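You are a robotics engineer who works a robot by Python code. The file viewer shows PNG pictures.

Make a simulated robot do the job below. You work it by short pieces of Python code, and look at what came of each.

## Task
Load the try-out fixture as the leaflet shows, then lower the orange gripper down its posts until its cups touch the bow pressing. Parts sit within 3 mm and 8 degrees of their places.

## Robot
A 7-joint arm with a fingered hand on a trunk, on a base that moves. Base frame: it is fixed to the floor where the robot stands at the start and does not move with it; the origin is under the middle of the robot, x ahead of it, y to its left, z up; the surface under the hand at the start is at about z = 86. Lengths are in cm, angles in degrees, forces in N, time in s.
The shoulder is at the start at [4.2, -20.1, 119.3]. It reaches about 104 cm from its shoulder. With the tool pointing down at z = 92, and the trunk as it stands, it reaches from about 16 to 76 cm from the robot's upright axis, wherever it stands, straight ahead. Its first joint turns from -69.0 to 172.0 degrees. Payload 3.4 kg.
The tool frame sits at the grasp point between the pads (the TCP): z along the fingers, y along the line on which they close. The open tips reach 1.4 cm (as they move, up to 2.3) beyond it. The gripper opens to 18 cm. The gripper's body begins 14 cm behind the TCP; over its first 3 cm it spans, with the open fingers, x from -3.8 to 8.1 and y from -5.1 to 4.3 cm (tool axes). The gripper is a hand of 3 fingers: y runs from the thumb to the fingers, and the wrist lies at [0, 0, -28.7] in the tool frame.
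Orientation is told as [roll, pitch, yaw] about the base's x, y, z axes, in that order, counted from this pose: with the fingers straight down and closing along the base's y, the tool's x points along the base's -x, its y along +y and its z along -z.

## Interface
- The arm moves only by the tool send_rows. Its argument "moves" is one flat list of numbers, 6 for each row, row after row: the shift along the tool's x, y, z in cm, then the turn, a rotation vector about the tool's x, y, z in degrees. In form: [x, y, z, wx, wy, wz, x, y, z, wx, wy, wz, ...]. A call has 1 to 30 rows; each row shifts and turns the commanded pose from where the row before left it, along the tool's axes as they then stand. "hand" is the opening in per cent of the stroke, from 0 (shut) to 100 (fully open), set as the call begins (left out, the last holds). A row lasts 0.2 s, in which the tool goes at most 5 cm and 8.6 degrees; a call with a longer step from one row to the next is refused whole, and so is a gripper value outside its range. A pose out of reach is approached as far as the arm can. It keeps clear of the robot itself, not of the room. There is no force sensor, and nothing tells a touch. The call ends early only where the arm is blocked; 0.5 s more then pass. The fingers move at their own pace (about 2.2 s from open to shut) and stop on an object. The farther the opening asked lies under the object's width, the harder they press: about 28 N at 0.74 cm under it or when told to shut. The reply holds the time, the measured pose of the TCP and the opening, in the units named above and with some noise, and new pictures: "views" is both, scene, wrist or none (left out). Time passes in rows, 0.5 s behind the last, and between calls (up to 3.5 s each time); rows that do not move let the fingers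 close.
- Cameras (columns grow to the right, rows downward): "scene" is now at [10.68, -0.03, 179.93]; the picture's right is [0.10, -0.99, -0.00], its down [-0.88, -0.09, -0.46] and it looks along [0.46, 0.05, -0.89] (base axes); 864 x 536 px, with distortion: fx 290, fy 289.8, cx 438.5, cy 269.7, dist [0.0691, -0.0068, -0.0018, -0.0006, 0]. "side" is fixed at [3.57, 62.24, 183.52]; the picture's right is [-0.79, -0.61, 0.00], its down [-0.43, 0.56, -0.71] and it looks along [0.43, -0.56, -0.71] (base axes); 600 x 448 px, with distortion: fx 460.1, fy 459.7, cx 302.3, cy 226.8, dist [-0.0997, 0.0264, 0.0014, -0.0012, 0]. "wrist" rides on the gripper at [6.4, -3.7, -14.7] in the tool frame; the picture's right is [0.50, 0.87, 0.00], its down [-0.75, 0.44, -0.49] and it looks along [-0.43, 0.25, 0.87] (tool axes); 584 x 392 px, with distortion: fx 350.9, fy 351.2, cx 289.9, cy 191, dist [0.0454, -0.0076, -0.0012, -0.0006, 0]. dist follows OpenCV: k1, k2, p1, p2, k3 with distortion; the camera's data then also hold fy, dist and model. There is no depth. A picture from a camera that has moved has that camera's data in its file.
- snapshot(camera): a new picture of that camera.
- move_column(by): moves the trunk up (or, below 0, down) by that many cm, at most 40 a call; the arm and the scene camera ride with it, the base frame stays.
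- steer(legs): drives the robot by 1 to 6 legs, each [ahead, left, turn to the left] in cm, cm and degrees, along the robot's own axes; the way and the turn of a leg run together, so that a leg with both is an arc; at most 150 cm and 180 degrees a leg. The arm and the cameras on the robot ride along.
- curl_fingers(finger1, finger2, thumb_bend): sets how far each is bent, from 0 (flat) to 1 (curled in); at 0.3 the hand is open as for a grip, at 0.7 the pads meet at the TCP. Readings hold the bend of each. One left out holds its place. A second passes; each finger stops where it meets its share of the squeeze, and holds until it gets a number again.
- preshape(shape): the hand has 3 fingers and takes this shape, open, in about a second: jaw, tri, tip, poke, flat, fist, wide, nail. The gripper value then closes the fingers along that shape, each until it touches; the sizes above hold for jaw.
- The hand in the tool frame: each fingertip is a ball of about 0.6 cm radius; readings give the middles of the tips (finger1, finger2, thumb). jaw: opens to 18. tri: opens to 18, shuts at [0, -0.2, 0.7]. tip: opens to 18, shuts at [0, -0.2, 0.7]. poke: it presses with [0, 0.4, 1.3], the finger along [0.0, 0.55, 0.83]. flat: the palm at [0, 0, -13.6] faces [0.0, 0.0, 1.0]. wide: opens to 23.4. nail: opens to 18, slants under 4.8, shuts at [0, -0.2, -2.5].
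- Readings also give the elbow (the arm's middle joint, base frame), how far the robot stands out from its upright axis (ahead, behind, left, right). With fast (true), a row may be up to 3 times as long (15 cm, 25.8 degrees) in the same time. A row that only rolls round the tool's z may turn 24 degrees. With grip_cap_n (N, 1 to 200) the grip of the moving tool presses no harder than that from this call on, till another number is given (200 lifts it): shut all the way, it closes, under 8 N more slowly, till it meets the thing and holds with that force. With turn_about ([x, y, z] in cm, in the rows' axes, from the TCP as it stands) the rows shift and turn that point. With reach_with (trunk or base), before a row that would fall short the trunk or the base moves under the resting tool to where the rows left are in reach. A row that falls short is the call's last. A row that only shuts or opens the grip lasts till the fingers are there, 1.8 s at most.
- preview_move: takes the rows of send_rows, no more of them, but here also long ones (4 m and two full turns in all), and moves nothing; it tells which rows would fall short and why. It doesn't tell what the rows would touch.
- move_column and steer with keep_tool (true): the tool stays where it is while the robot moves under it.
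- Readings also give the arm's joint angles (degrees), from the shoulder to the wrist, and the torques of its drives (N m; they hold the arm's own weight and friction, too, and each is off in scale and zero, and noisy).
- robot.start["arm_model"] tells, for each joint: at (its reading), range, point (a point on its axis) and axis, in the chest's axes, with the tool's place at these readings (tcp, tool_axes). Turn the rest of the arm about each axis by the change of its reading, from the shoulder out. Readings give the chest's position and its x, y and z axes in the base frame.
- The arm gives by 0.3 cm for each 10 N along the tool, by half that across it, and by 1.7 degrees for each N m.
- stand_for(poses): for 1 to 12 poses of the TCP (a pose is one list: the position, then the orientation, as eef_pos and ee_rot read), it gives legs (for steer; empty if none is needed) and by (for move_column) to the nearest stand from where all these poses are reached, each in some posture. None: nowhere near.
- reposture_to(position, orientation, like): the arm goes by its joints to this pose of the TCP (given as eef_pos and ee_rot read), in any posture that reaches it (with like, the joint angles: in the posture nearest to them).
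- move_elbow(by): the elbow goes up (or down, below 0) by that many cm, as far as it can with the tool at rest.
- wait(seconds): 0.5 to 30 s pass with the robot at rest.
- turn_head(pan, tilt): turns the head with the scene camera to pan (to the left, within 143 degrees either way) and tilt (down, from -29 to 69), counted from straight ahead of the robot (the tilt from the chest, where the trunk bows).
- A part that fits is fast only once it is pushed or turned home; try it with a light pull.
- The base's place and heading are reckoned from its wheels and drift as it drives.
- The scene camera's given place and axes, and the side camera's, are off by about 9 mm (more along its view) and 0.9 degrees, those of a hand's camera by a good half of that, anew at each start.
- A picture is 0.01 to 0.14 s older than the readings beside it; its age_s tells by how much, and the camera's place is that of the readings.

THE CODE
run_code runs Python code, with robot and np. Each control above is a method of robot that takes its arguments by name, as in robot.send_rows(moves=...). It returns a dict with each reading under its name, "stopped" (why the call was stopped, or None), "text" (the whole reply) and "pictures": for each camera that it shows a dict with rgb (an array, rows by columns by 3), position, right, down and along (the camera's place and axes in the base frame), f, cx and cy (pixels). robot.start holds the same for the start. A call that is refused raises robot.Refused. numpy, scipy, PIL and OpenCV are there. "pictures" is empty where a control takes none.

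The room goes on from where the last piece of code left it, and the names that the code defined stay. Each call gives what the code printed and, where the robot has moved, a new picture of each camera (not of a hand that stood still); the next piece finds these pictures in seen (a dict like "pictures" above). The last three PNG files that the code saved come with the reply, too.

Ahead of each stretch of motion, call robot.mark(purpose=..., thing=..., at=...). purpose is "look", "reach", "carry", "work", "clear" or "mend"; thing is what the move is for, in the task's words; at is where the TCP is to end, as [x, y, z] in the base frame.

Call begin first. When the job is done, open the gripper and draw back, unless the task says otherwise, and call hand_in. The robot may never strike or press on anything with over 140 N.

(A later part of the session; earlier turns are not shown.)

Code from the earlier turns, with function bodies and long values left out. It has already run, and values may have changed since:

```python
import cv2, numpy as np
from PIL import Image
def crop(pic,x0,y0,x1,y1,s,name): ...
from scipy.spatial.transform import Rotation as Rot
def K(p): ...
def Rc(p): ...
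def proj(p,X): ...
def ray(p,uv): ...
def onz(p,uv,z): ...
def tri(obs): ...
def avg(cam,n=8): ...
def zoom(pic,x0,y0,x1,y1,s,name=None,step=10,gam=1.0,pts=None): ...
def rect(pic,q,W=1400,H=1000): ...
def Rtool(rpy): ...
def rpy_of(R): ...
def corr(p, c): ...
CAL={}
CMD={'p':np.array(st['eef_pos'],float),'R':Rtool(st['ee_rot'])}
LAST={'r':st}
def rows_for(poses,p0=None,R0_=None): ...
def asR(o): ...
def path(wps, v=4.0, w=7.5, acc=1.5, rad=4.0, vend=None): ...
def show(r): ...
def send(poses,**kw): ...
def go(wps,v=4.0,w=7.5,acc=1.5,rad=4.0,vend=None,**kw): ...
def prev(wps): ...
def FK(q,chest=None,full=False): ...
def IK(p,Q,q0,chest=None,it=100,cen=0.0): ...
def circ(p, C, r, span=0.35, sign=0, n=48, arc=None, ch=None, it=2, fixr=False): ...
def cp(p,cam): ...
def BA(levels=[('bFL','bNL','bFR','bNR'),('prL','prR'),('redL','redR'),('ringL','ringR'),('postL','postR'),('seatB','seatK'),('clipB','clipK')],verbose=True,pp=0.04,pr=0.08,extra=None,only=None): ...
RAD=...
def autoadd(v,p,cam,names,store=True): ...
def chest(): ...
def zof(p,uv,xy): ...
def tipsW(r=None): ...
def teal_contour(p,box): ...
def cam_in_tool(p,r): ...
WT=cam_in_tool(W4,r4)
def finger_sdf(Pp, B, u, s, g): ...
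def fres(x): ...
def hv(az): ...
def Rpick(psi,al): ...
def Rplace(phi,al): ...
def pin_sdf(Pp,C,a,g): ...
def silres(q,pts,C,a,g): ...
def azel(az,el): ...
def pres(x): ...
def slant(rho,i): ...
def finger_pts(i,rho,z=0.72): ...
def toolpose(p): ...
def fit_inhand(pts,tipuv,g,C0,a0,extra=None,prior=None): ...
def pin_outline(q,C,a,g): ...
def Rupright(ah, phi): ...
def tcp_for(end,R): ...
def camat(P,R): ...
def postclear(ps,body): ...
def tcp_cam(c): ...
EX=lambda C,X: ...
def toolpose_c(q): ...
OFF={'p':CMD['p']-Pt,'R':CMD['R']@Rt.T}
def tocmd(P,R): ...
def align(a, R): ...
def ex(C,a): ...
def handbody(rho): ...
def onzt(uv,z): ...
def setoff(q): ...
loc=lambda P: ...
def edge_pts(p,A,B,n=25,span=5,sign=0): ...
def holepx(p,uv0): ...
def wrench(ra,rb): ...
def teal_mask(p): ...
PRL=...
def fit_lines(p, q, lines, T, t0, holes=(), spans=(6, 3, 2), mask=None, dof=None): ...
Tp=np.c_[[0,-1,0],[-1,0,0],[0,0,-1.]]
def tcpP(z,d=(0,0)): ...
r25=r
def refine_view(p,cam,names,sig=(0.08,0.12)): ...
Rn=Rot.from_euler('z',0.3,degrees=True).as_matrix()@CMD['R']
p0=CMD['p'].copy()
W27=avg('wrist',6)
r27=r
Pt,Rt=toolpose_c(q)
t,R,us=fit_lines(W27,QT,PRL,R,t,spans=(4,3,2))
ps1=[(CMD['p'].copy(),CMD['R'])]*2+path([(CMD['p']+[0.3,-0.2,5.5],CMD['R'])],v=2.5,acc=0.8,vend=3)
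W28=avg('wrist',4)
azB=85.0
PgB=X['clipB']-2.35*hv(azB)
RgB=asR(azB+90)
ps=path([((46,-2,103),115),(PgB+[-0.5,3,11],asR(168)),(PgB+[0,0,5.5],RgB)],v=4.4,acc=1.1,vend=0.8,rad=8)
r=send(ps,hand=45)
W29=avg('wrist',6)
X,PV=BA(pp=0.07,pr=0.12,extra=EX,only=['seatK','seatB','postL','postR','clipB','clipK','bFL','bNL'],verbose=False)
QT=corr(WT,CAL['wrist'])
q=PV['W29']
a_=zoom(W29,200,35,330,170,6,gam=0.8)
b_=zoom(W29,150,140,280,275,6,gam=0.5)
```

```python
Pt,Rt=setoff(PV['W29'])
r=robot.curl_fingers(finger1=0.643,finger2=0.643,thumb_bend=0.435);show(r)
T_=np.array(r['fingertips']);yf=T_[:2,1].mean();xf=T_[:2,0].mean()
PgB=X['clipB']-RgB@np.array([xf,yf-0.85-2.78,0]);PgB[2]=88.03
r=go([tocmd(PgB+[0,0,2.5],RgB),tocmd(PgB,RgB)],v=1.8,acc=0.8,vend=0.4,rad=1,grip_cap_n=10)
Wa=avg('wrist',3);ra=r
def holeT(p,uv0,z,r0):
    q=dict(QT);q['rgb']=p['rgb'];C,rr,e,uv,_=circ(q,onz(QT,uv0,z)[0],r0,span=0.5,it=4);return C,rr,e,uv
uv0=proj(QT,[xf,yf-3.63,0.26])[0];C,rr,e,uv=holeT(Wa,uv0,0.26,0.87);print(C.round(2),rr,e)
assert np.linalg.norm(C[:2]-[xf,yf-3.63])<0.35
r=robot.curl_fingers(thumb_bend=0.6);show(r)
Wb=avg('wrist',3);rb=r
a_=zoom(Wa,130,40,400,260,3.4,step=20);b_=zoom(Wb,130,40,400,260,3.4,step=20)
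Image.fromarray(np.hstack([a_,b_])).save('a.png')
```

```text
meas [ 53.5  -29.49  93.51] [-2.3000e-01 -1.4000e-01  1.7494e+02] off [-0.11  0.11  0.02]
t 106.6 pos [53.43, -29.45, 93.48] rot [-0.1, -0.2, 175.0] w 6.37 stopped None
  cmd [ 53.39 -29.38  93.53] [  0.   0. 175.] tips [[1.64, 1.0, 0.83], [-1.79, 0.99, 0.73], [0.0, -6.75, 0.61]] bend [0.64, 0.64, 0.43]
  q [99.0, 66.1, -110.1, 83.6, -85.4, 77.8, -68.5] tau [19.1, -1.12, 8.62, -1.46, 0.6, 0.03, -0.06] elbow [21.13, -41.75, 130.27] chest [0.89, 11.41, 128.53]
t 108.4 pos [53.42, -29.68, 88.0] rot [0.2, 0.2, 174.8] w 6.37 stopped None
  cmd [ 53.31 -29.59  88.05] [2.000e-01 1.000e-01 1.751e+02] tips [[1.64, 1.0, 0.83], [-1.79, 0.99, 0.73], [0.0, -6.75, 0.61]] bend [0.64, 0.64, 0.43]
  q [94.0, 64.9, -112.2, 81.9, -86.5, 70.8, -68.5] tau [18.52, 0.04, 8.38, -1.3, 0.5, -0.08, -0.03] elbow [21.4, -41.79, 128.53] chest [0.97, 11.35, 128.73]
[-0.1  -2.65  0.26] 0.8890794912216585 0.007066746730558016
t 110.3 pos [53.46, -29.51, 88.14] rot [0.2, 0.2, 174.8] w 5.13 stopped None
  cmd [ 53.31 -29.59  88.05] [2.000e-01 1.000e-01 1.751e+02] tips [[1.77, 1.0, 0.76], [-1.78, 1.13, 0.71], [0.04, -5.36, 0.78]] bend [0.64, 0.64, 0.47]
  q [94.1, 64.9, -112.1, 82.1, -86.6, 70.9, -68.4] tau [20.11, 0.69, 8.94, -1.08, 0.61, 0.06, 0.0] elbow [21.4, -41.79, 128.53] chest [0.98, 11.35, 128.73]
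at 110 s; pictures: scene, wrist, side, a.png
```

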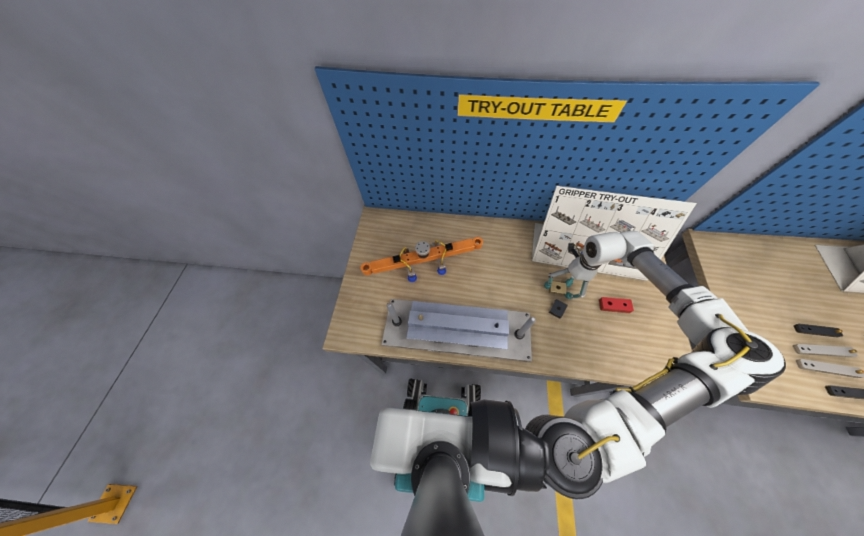

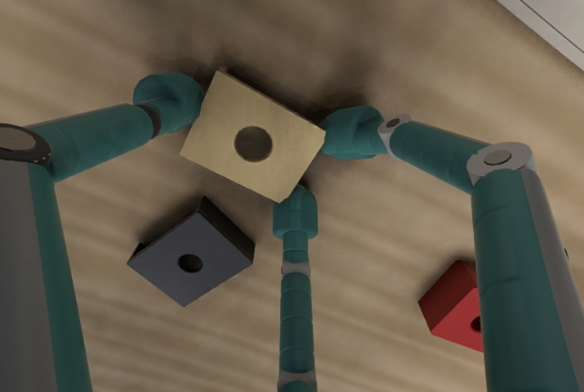

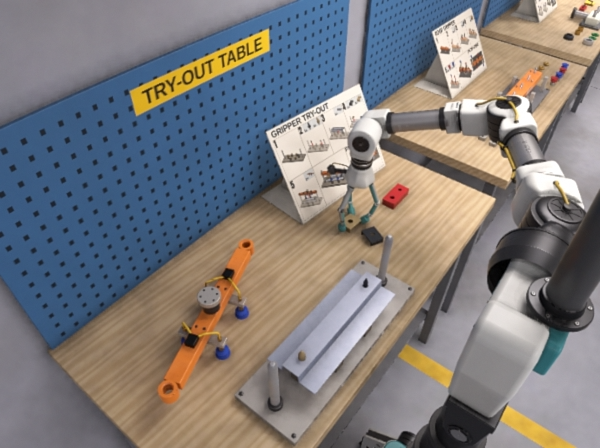

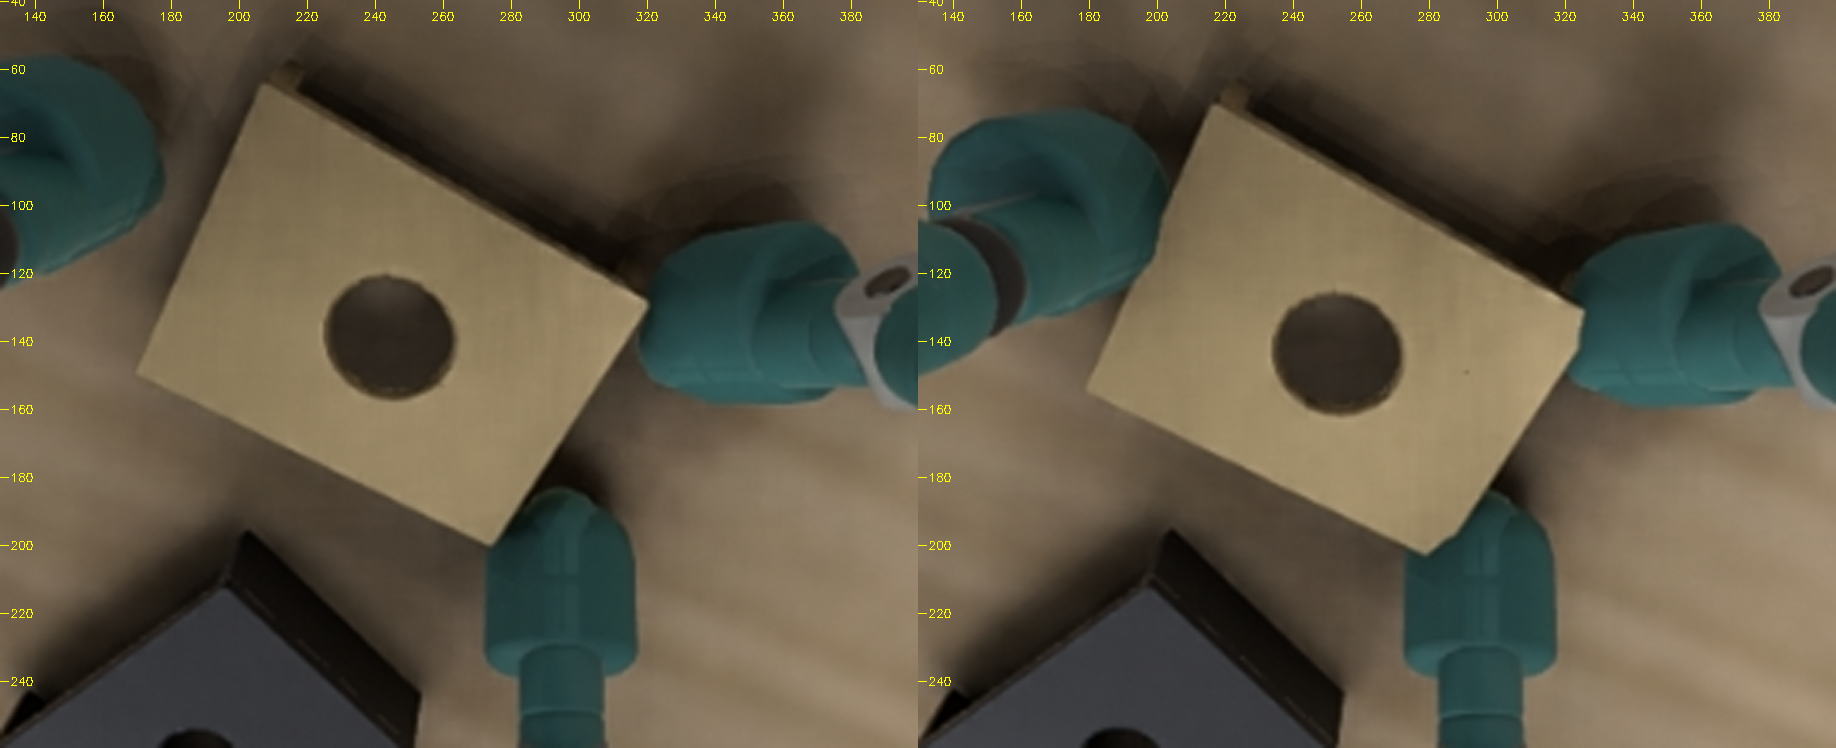

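```python
C0,rr,e,uvb=holeT(Wb,(253,143),0.35,0.88);print(C0.round(2),rr,e)
robot.mark(purpose='carry',thing='brass saddle',at=[32.2,21.55,96.0])
r=go([(CMD['p']+[0,0.3,4],CMD['R'])],v=2,acc=0.5,vend=2)
Wc=avg('wrist',3);C1,rr,e,uvc=holeT(Wc,uvb,0.35,0.88);print(C1.round(2),rr,e)
assert np.linalg.norm(uvc-uvb)<5 and rr>0.84
CLL=[((2.77,-1.9,0),(2.77,1.9,0)),((-2.77,-1.9,0),(-2.77,1.9,0)),((-2.5,2.17,0),(2.5,2.17,0)),((-2.5,-2.17,0),(2.5,-2.17,0))]
def clipmask(p):
    im=p['rgb'].astype(float);T=(im[:,:,1]-im[:,:,0])/(im[:,:,1]+im[:,:,0]+20)
    return cv2.dilate((T>0.1).astype(np.uint8),np.ones((7,7),np.uint8))
tC,RC_,us=fit_lines(Wc,QT,CLL,Tp,C1,holes=[((0,0,0),uvc)],spans=(4,3,2),mask=clipmask(Wc))
print(tC.round(2),np.degrees(Rot.from_matrix(RC_@Tp.T).as_rotvec()).round(2))
tC0,RC0,_=fit_lines(Wb,QT,CLL,Tp,C0,holes=[((0,0,0),uvb)],spans=(4,3,2),mask=clipmask(Wb))
print('on table',tC0.round(2),np.degrees(Rot.from_matrix(RC0@Tp.T).as_rotvec()).round(2))
zoom(Wc,150,40,380,230,5,'a.png',pts=us,step=20)
```

```text
[-0.14 -2.18  0.35] 0.8985396522126974 0.008583843803775193
t 111.8 pos [53.45, -29.26, 92.11] rot [0.2, 0.2, 174.8] w 5.13 stopped None
  cmd [ 53.31 -29.29  92.05] [2.000e-01 1.000e-01 1.751e+02] tips [[1.77, 1.0, 0.76], [-1.78, 1.13, 0.71], [0.04, -5.36, 0.78]] bend [0.64, 0.64, 0.47]
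  q [97.4, 65.9, -110.3, 84.0, -86.5, 75.7, -67.6] tau [19.66, -1.37, 9.12, -1.67, 0.76, 0.05, -0.02] elbow [21.08, -42.06, 129.66] chest [0.97, 11.35, 128.73]
[-0.13 -2.18  0.35] 0.911974244585784 0.005431873940531962
n 17 med 0.28 sd [0.02 0.01 0.05 1.03 0.67 0.33]
[-0.06 -2.21  0.15] [-0.89 -1.26 -0.68]
n 17 med 0.18 sd [0.02 0.01 0.05 0.84 0.61 0.3 ]
on table [-0.01 -2.22  0.04] [-0.67 -0.61 -0.49]
at 112 s; pictures: scene, wrist, side, a.png
```

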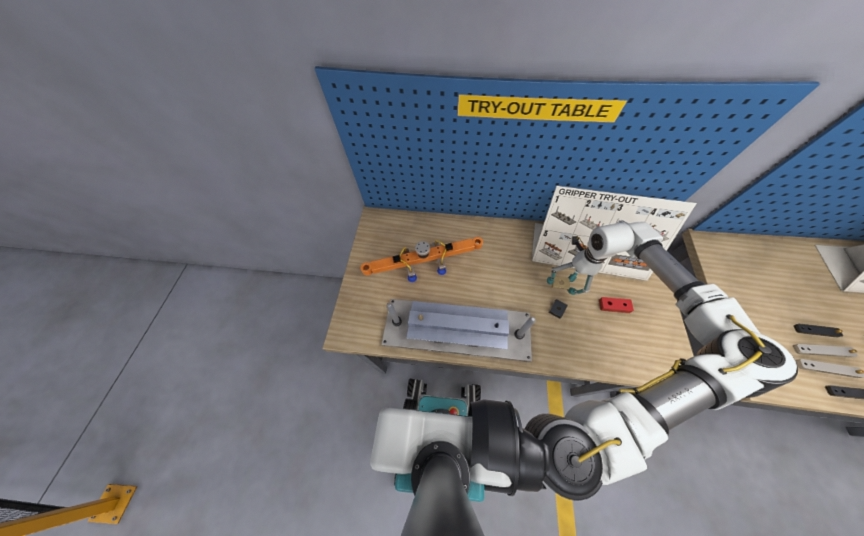

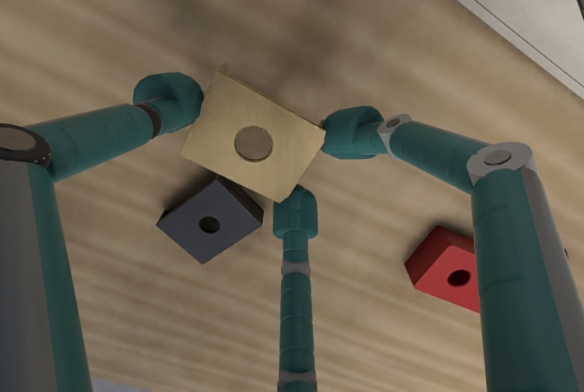

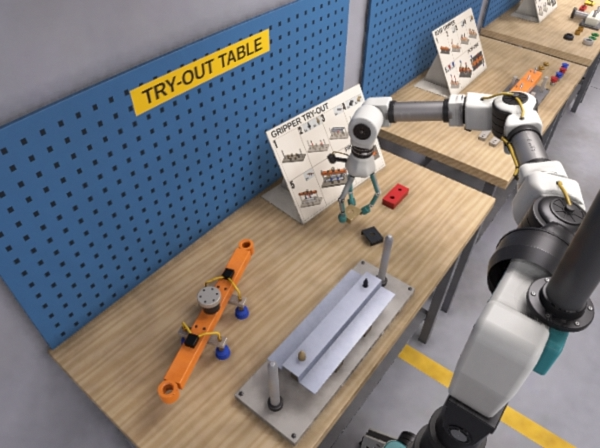

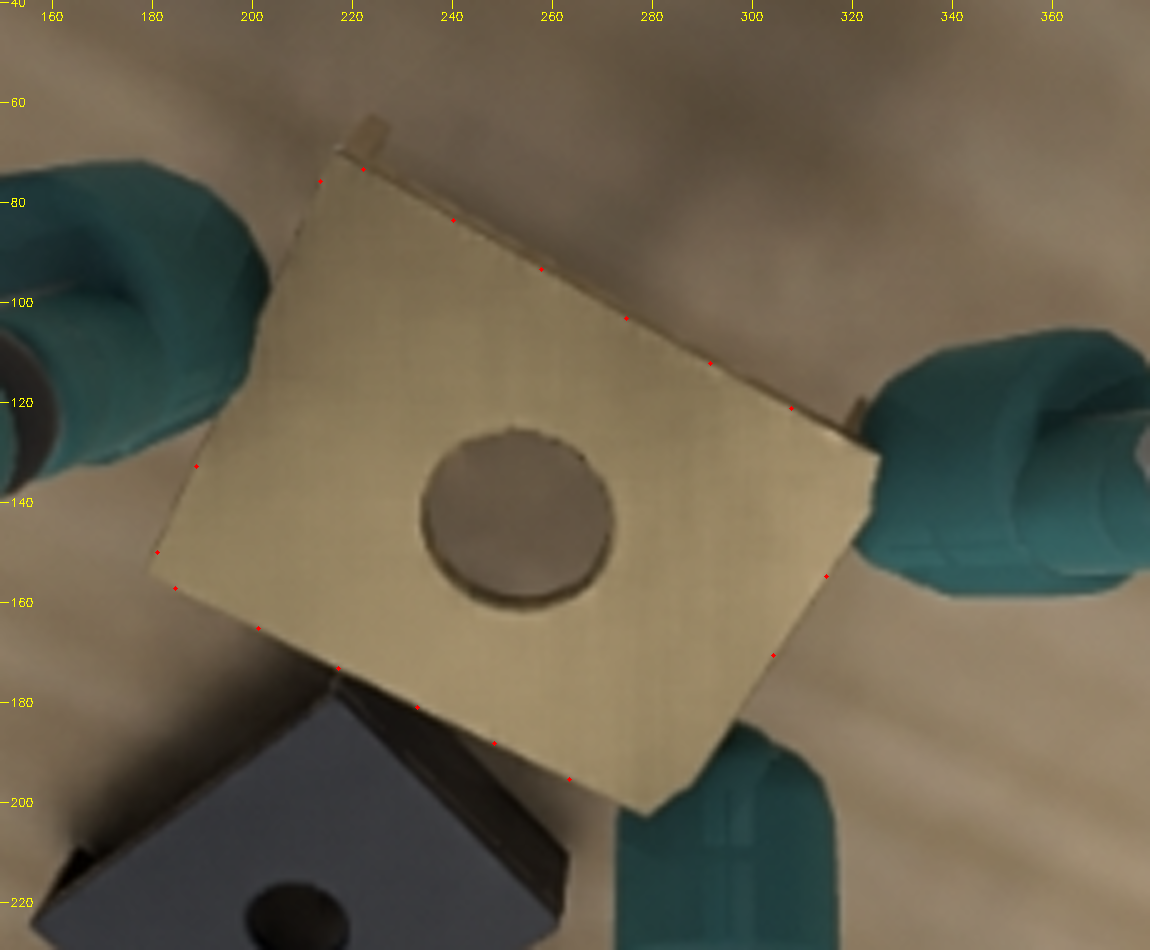

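```python
import dis
Wx=avg('wrist',4); Sx=avg('scene',4); Dx=avg('side',4)
Image.fromarray(np.clip(Wx['rgb'],0,255).astype(np.uint8)).resize((1168,784),Image.BICUBIC).save('w.png')
Image.fromarray(np.clip(Sx['rgb'],0,255).astype(np.uint8)).resize((1728,1072),Image.BICUBIC).save('s.png')
Image.fromarray(np.clip(Dx['rgb'],0,255).astype(np.uint8)).resize((1200,896),Image.BICUBIC).save('d.png')
print(Wx.keys())
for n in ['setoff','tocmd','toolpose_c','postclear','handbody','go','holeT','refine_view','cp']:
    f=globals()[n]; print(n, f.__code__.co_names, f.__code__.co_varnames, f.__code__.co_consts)
print(OFF)
print(LAST.keys() if isinstance(LAST,dict) else LAST)
```

```text
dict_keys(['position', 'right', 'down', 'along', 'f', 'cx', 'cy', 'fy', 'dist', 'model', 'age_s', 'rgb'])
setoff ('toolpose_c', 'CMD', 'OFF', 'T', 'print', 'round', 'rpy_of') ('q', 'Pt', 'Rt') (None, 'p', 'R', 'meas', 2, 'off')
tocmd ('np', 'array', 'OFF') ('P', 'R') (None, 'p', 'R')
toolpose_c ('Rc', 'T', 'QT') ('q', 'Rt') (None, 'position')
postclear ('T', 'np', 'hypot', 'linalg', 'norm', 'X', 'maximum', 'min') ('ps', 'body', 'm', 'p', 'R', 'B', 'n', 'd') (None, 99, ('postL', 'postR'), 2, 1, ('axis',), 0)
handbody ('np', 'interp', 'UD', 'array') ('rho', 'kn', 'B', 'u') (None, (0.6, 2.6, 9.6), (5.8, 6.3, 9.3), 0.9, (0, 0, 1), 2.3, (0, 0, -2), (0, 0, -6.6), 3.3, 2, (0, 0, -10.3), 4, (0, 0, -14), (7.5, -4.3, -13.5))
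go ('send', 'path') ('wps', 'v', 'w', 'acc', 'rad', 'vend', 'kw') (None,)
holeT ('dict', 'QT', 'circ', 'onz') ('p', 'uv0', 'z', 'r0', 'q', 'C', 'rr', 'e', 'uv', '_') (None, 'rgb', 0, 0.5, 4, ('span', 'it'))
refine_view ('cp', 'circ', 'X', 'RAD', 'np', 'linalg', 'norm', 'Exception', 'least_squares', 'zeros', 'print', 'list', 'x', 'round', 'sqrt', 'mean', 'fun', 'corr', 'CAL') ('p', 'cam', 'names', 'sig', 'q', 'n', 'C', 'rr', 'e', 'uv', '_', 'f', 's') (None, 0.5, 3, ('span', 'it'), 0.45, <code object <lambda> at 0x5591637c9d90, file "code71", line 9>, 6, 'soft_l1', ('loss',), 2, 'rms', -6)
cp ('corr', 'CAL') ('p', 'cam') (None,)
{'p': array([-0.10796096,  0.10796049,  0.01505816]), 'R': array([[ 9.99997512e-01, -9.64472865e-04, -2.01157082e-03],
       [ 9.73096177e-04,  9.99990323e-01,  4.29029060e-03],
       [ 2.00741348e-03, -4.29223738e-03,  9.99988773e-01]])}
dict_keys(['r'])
at 112 s; pictures: w.png, s.png, d.png
```

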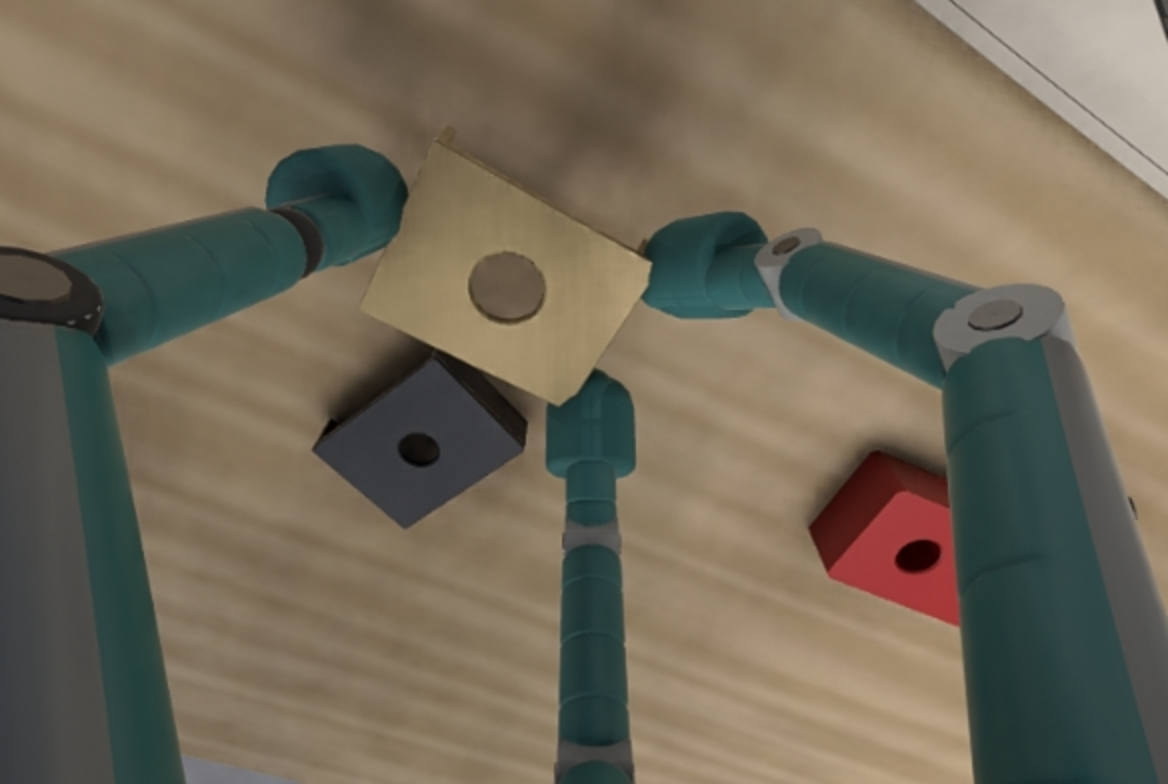

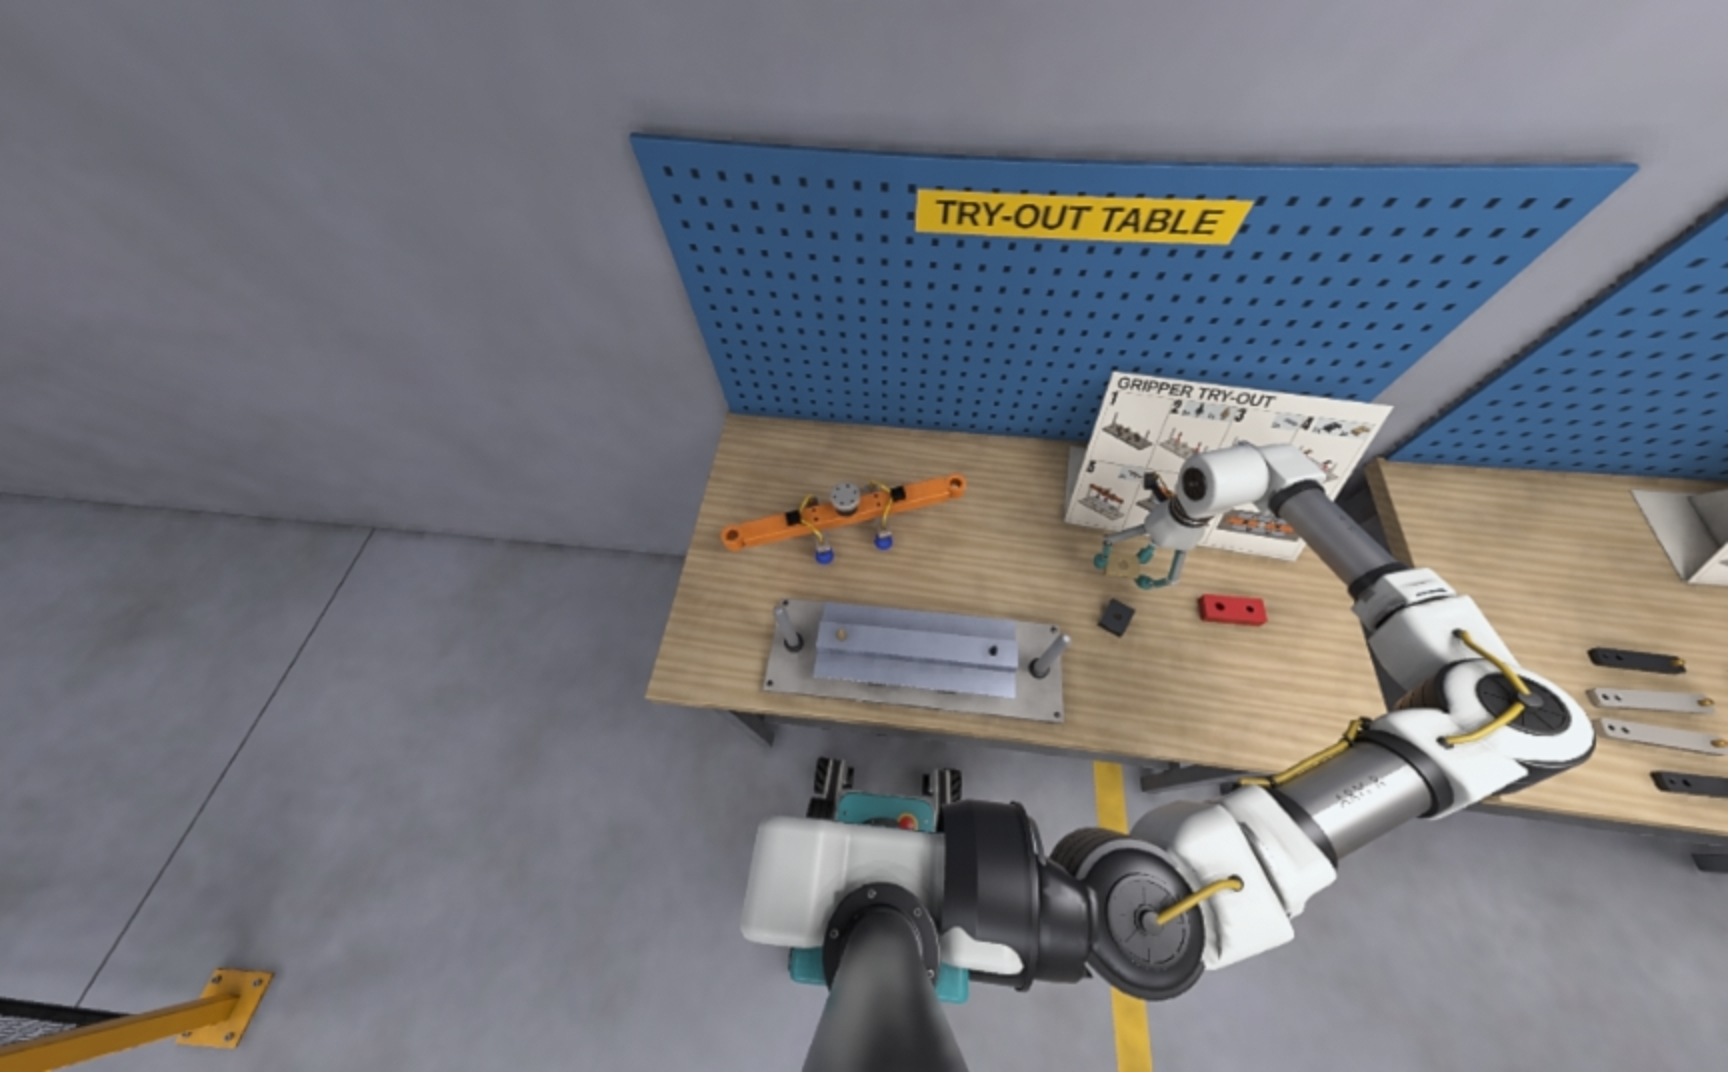

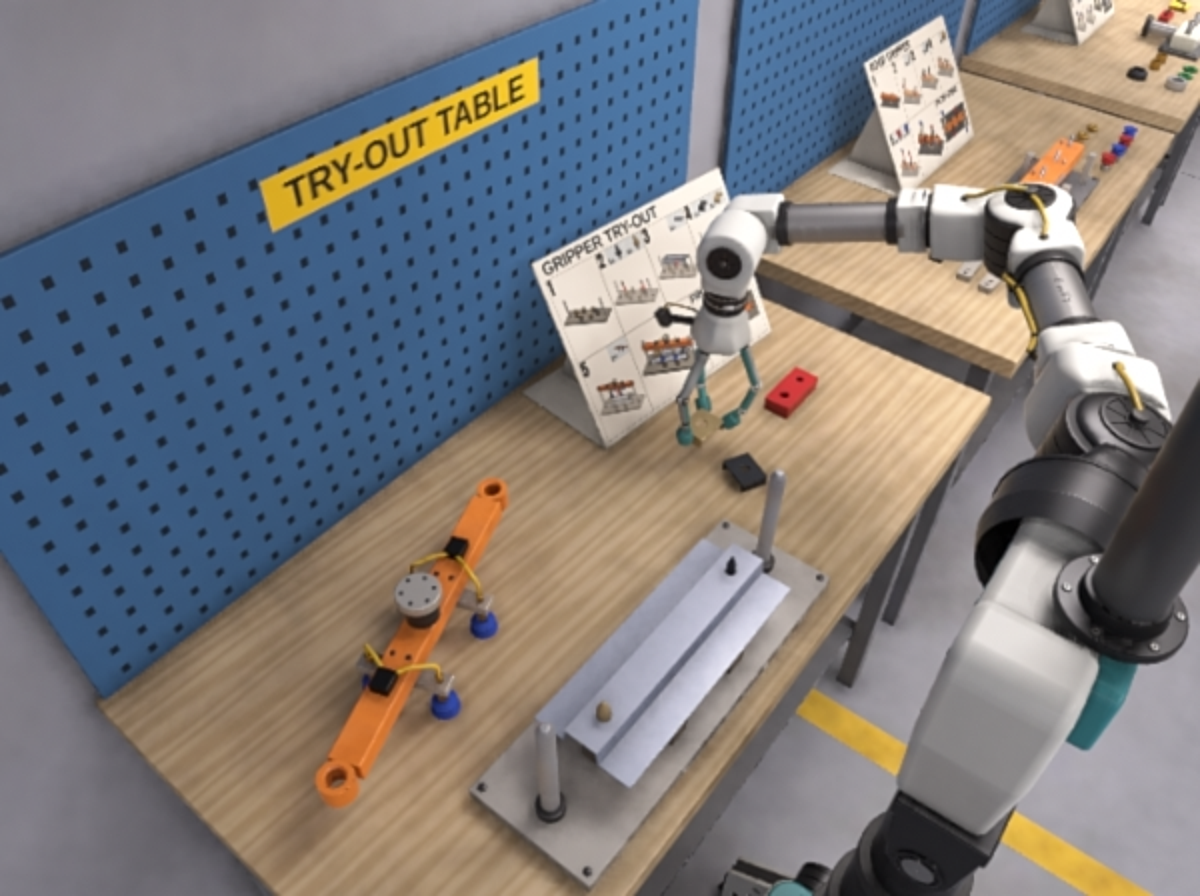

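```python
holeC=np.array([-0.11,-2.19,0.25])
Rpl=asR(88.9)
seatB=np.array([34.35,21.53,0])
def tcp_over(xy,ztop,R,hole):
    return np.array([xy[0],xy[1],ztop])-R@hole
Pab=tcp_over(seatB,100.6,Rpl,holeC)
print(Pab)
wps=[(np.array([51.5,-26.5,99.5]),168),(np.array([46,-10,103]),140),(np.array([40,12,103]),100),(Pab+OFF['p'],OFF['R']@Rpl if False else 88.9)]
ps=path(wps,v=4.0)
print(len(ps), postclear(ps,handbody(2.0)), postclear(ps,handbody(4.5)))
print(prev(wps))
print(tocmd(Pab,Rpl))
```

```text
[ 32.15829187  21.46206267 100.85      ]
19 6.7484620319348805 6.14540740951224
every row is in reach
fingertips at the last pose, as now bent (base frame): [[31.1, 19.9, 100.2], [31.2, 23.3, 100.2], [37.5, 21.5, 100.1]]
{'stopped': None, 'text': 'every row is in reach\nfingertips at the last pose, as now bent (base frame): [[31.1, 19.9, 100.2], [31.2, 23.3, 100.2], [37.5, 21.5, 100.1]]', 'every row is in reach': '', 'fingertips at the last pose, as now bent (base frame)': [[31.1, 19.9, 100.2], [31.2, 23.3, 100.2], [37.5, 21.5, 100.1]], 'pictures': {}}
(array([ 32.05033091,  21.57002316, 100.86505816]), array([[-0.0182331 , -0.99983174,  0.00201157],
       [-0.99982472,  0.01822434, -0.00429029],
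       [ 0.00425291, -0.00208944, -0.99998877]]))
at 112 s; pictures: scene, wrist, side
```

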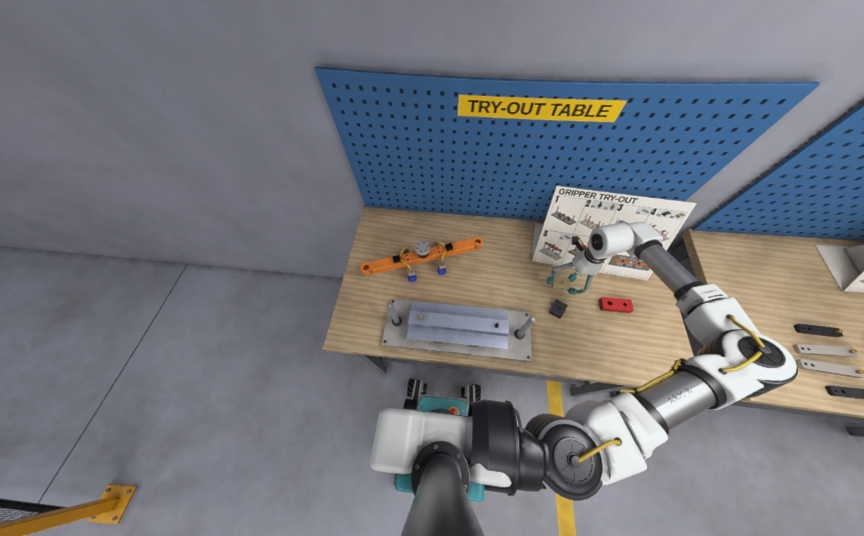

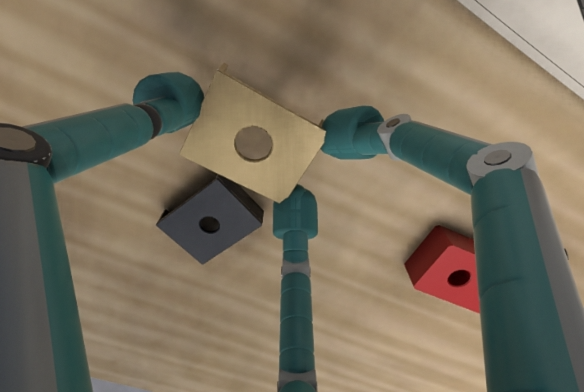

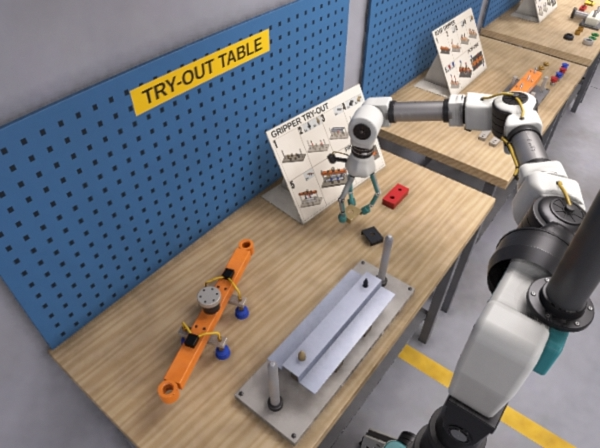

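```python
robot.mark(purpose='carry',thing='brass saddle',at=[32.16,21.46,95.9])
Pab=tcp_over(seatB,100.2,Rpl,holeC)
wps[-1]=(Pab,88.9)
r30=go(wps,v=4.0)
show(r30)
W30=avg('wrist',6); D30=avg('side',6); S30=avg('scene',4)
q30=refine_view(W30,'wrist',['bFL','bNL','postL'])
Image.fromarray(np.clip(W30['rgb'],0,255).astype(np.uint8)).resize((1168,784),Image.BICUBIC).save('w.png')
```

```text
t 116.6 pos [32.3, 21.51, 100.59] rot [0.2, -0.3, 88.9] w 5.12 stopped None
  cmd [ 32.16  21.46 100.45] [ 0.   0.  88.9] tips [[1.77, 1.0, 0.76], [-1.78, 1.13, 0.71], [0.04, -5.36, 0.78]] bend [0.64, 0.64, 0.47]
  q [106.0, 10.7, -104.0, 111.3, -79.8, 74.3, 98.6] tau [20.76, 2.16, 8.06, -2.38, 0.52, -0.02, -0.01] elbow [39.96, -12.08, 138.21] chest [0.84, 11.89, 129.04]
t 116.6 pos [32.3, 21.51, 100.59] rot [0.2, -0.3, 88.9] w 5.12 stopped None
  cmd [ 32.16  21.46 100.45] [ 0.   0.  88.9] tips [[1.77, 1.0, 0.76], [-1.78, 1.13, 0.71], [0.04, -5.36, 0.78]] bend [0.64, 0.64, 0.47]
  q [106.0, 10.7, -104.0, 111.3, -79.8, 74.3, 98.6] tau [20.76, 2.16, 8.06, -2.38, 0.52, -0.02, -0.01] elbow [39.96, -12.08, 138.21] chest [0.84, 11.89, 129.04]
wrist ['bFL', 'bNL'] [ 0.01  0.02  0.06 -0.03  0.02  0.02] rms 0.58
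at 117 s; pictures: scene, wrist, side, w.png
```

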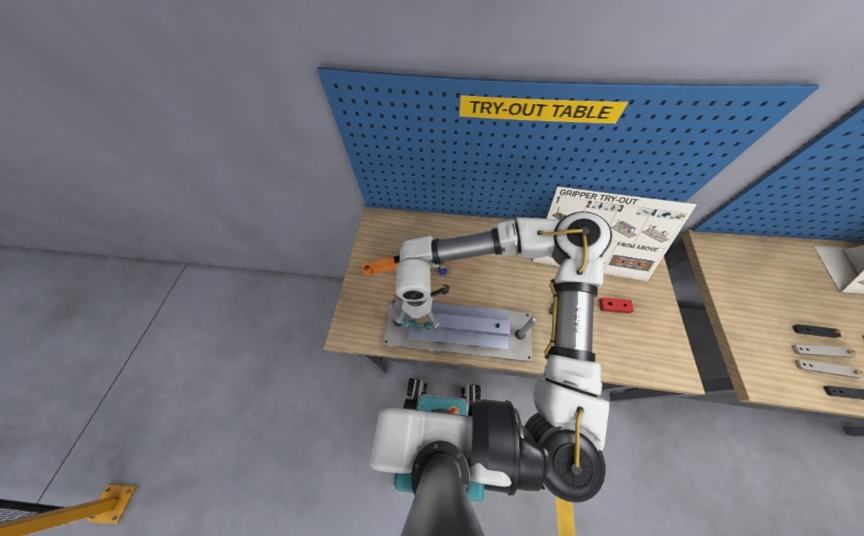

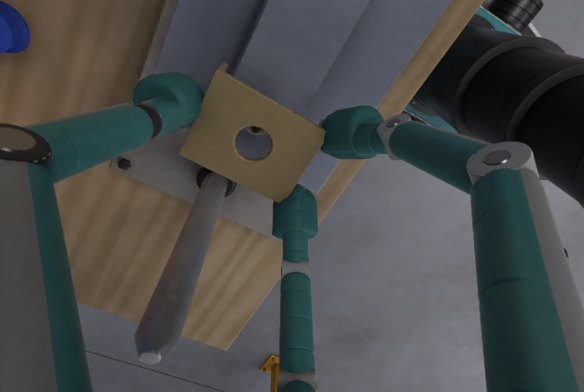

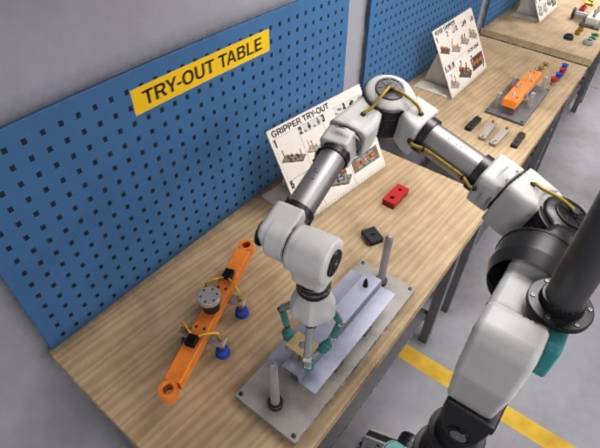

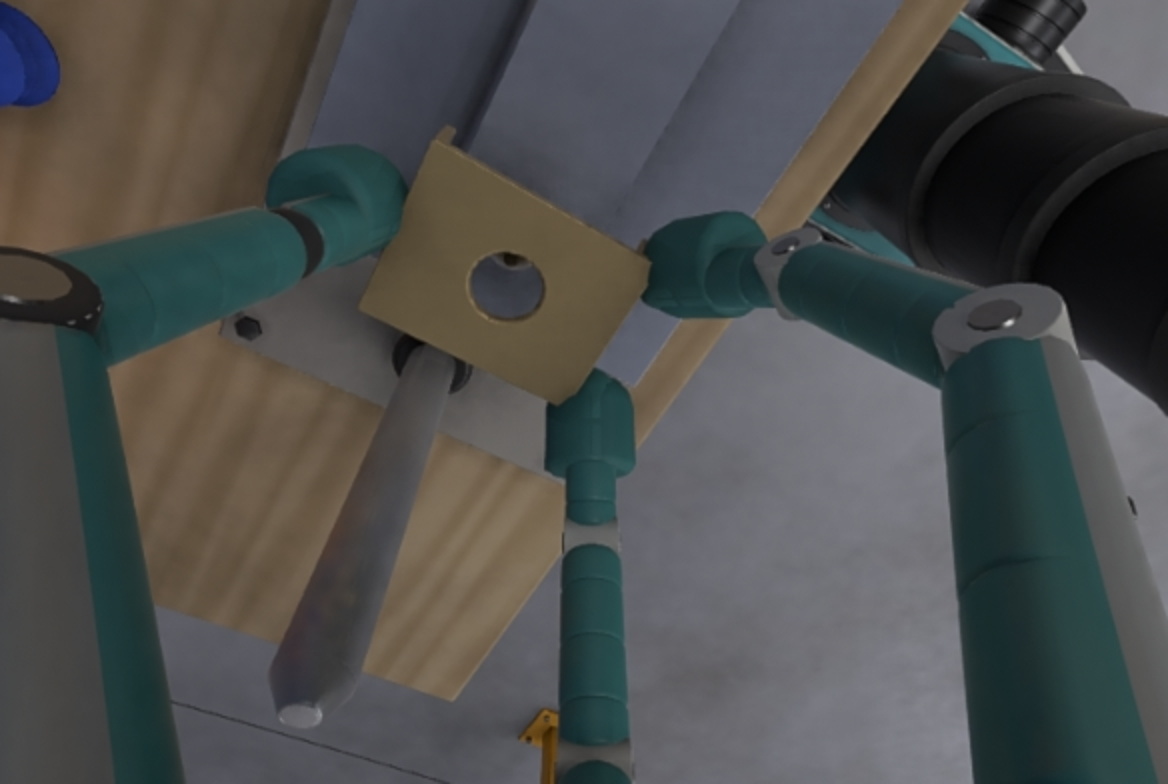

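```python
q30=cp(W30,'wrist')
setoff(q30)
Pt,Rt=toolpose_c(q30)
print('hole world',Pt+Rt@holeC)
pts=[proj(q30,np.array([34.35,21.53,97.97])),proj(q30,X['postL']),proj(q30,X['bFL']),proj(q30,Pt+Rt@holeC)]
print(pts)
zoom(W30,225,115,285,175,14,'z.png',step=5,gam=0.7,pts=pts)
print(holeT(W30,(253,143),0.25,0.9))
print(circ(q30,X['postL'],RAD['postL'],span=0.3)[:3], RAD)
print(circ(q30,X['bFL'],RAD['bFL'],span=0.3)[:3])
```

```text
meas [ 32.26  21.41 100.72] [ 0.29 -0.15 88.79] off [-0.1   0.05 -0.27]
hole world [ 34.45317513  21.47139625 100.45503363]
[array([[258.1096247 , 128.01971746]]), array([[156.21897165, 352.03475407]]), array([[124.66539374, 164.22228647]]), array([[252.92637689, 144.39646301]])]
Traceback (most recent call last):
  File "code83", line 7, in <module>
    zoom(W30,225,115,285,175,14,'z.png',step=5,gam=0.7,pts=pts)
    ~~~~^^^^^^^^^^^^^^^^^^^^^^^^^^^^^^^^^^^^^^^^^^^^^^^^^^^^^^^
  File "code2", line 44, in zoom
    for u,v in pts:
        ^^^
ValueError: not enough values to unpack (expected 2, got 1)
at 117 s; pictures: none, as the robot has not moved
```

```python
pts=np.vstack(pts)
zoom(W30,225,115,285,175,14,'z.png',step=5,gam=0.7,pts=pts)
zoom(W30,125,320,185,380,14,'z2.png',step=5,gam=0.7,pts=pts)
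print(holeT(W30,(253,143),0.25,0.9))
print(RAD)
print(circ(q30,X['bFL'],RAD['bFL'],span=0.3)[:3])
```

```text
(array([-0.06756793, -2.19018461,  0.25      ]), np.float64(0.8768215653596195), np.float64(0.008554593768029806), array([253.33680543, 143.6554023 ]))
{'seatB': 0.7, 'seatK': 0.55, 'clipB': 0.85, 'clipK': 0.7, 'prL': 0.85, 'prR': 0.7, 'redL': 0.8, 'redR': 0.65, 'bFL': 0.5, 'bNL': 0.5, 'bFR': 0.5, 'bNR': 0.5}
(array([42.02412984, 33.45601986, 88.18753446]), np.float64(0.54762679029507), np.float64(0.02332590789668776))
at 117 s; pictures: z.png, z2.png
```

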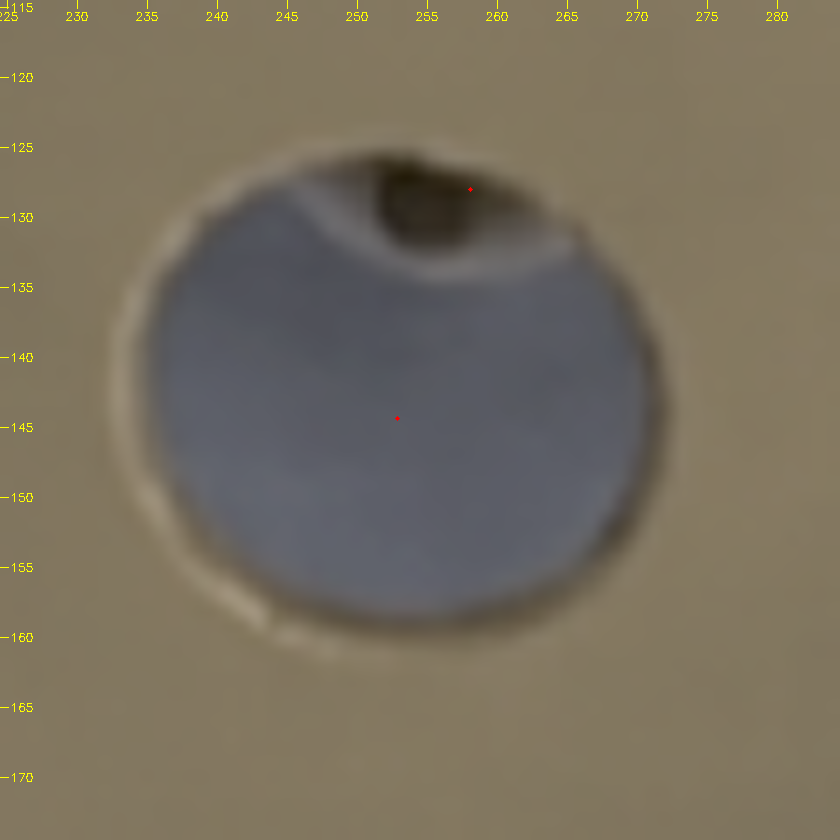

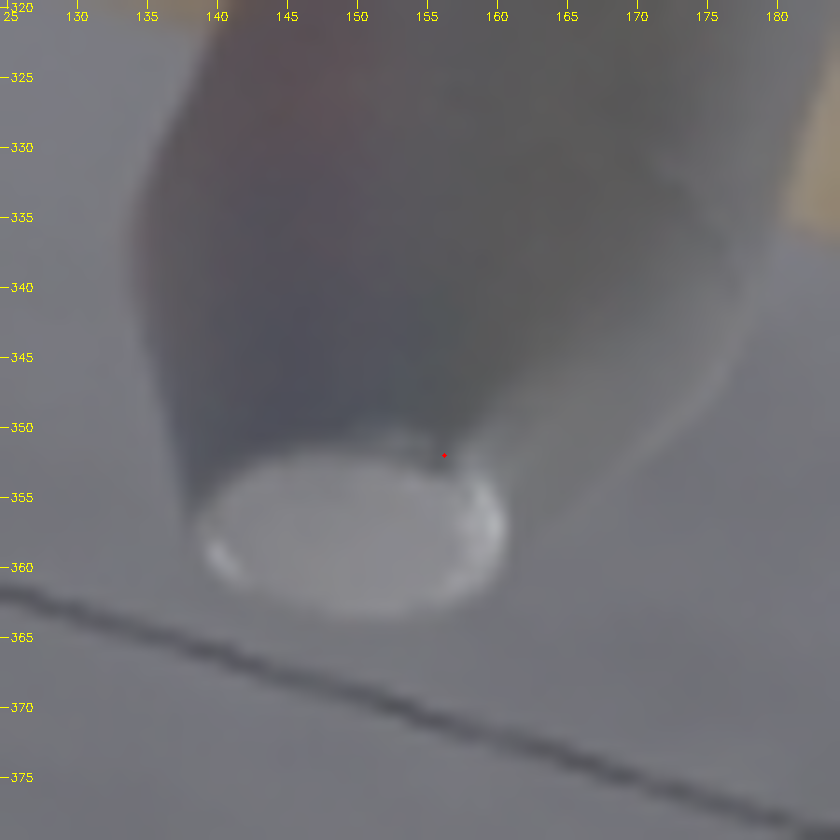

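```python
for z in (97.8,97.97,98.2): print(onz(q30,(255,128.7),z))
for z in (105.44,105.7,106): print(onz(q30,(149.8,357.5),z))
# crown edges direction
def segfit(q,uvs,z):
    P=np.array([onz(q,u,z) for u in uvs]).reshape(-1,3); d=P[-1]-P[0]; return P,np.degrees(np.arctan2(d[1],d[0]))
print(segfit(q30,[(269,0),(236,68)],95.39))
print(segfit(q30,[(371,0),(311,101)],95.39))
print(segfit(q30,[(218,70.5),(180.5,154.5)],100.45),segfit(q30,[(218,70.5),(325.5,131.5)],100.45),segfit(q30,[(180.5,154.5),(280.5,202.5)],100.45))
```

```text
[[34.46212455 21.70472779 97.8       ]]
[[34.47749192 21.64276064 97.97      ]]
[[34.49828307 21.55892274 98.2       ]]
[[ 34.53356112  31.0630923  105.44      ]]
[[ 34.57268105  30.66204895 105.7       ]]
[[ 34.61781944  30.19930663 106.        ]]
(array([[36.5641264 , 16.15685564, 95.39      ],
       [36.68850911, 19.93581099, 95.39      ]]), np.float64(88.11481439266733))
(array([[32.04509211, 13.68995768, 95.39      ],
       [32.12071218, 19.50627848, 95.39      ]]), np.float64(89.25511899522971))
(array([[ 37.15156861,  19.20313232, 100.45      ],
       [ 37.2139234 ,  23.57362734, 100.45      ]]), np.float64(89.18260423357292)) (array([[ 37.15156861,  19.20313232, 100.45      ],
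       [ 31.81162427,  19.31179235, 100.45      ]]), np.float64(178.83427585552408)) (array([[ 37.2139234 ,  23.57362734, 100.45      ],
       [ 31.82561543,  23.67329025, 100.45      ]]), np.float64(178.94036995733532))
at 117 s; pictures: none, as the robot has not moved
```

```python
p0=CMD['p'].copy()
r31=go([(p0+np.array([-0.02,0.10,-1.5]),89.1),(p0+np.array([-0.02,0.10,-4.7]),89.1)],v=1.0,acc=0.6,rad=0.5,vend=0.4)
show(r31)
W31=avg('wrist',6); D31=avg('side',6)
print(holeT(W31,(253,143),0.25,0.9))
Image.fromarray(np.clip(W31['rgb'],0,255).astype(np.uint8)).resize((1168,784),Image.BICUBIC).save('w.png')
zoom(D31,260,310,360,400,9,'z.png')
```

```text
t 118.2 pos [32.21, 21.6, 95.92] rot [0.1, -0.3, 88.9] w 5.11 stopped None
  cmd [32.14 21.56 95.75] [ 0.   0.  89.1] tips [[1.77, 1.0, 0.76], [-1.78, 1.13, 0.71], [0.04, -5.36, 0.78]] bend [0.64, 0.64, 0.47]
  q [103.5, 9.2, -108.0, 110.7, -83.5, 70.7, 99.6] tau [20.92, 1.73, 7.22, -1.69, 0.35, -0.02, 0.0] elbow [40.03, -11.1, 136.25] chest [0.95, 11.99, 128.65]
t 118.2 pos [32.21, 21.6, 95.92] rot [0.1, -0.3, 88.9] w 5.11 stopped None
  cmd [32.14 21.56 95.75] [ 0.   0.  89.1] tips [[1.77, 1.0, 0.76], [-1.78, 1.13, 0.71], [0.04, -5.36, 0.78]] bend [0.64, 0.64, 0.47]
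  q [103.5, 9.2, -108.0, 110.7, -83.5, 70.7, 99.6] tau [20.92, 1.73, 7.22, -1.69, 0.35, -0.02, 0.0] elbow [40.03, -11.1, 136.25] chest [0.95, 11.99, 128.65]
(array([-0.13438749, -2.17917226,  0.25      ]), np.float64(0.9253999661352004), np.float64(0.014102682702573088), array([252.89636869, 144.92921094]))
at 118 s; pictures: scene, wrist, side, w.png, z.png
```

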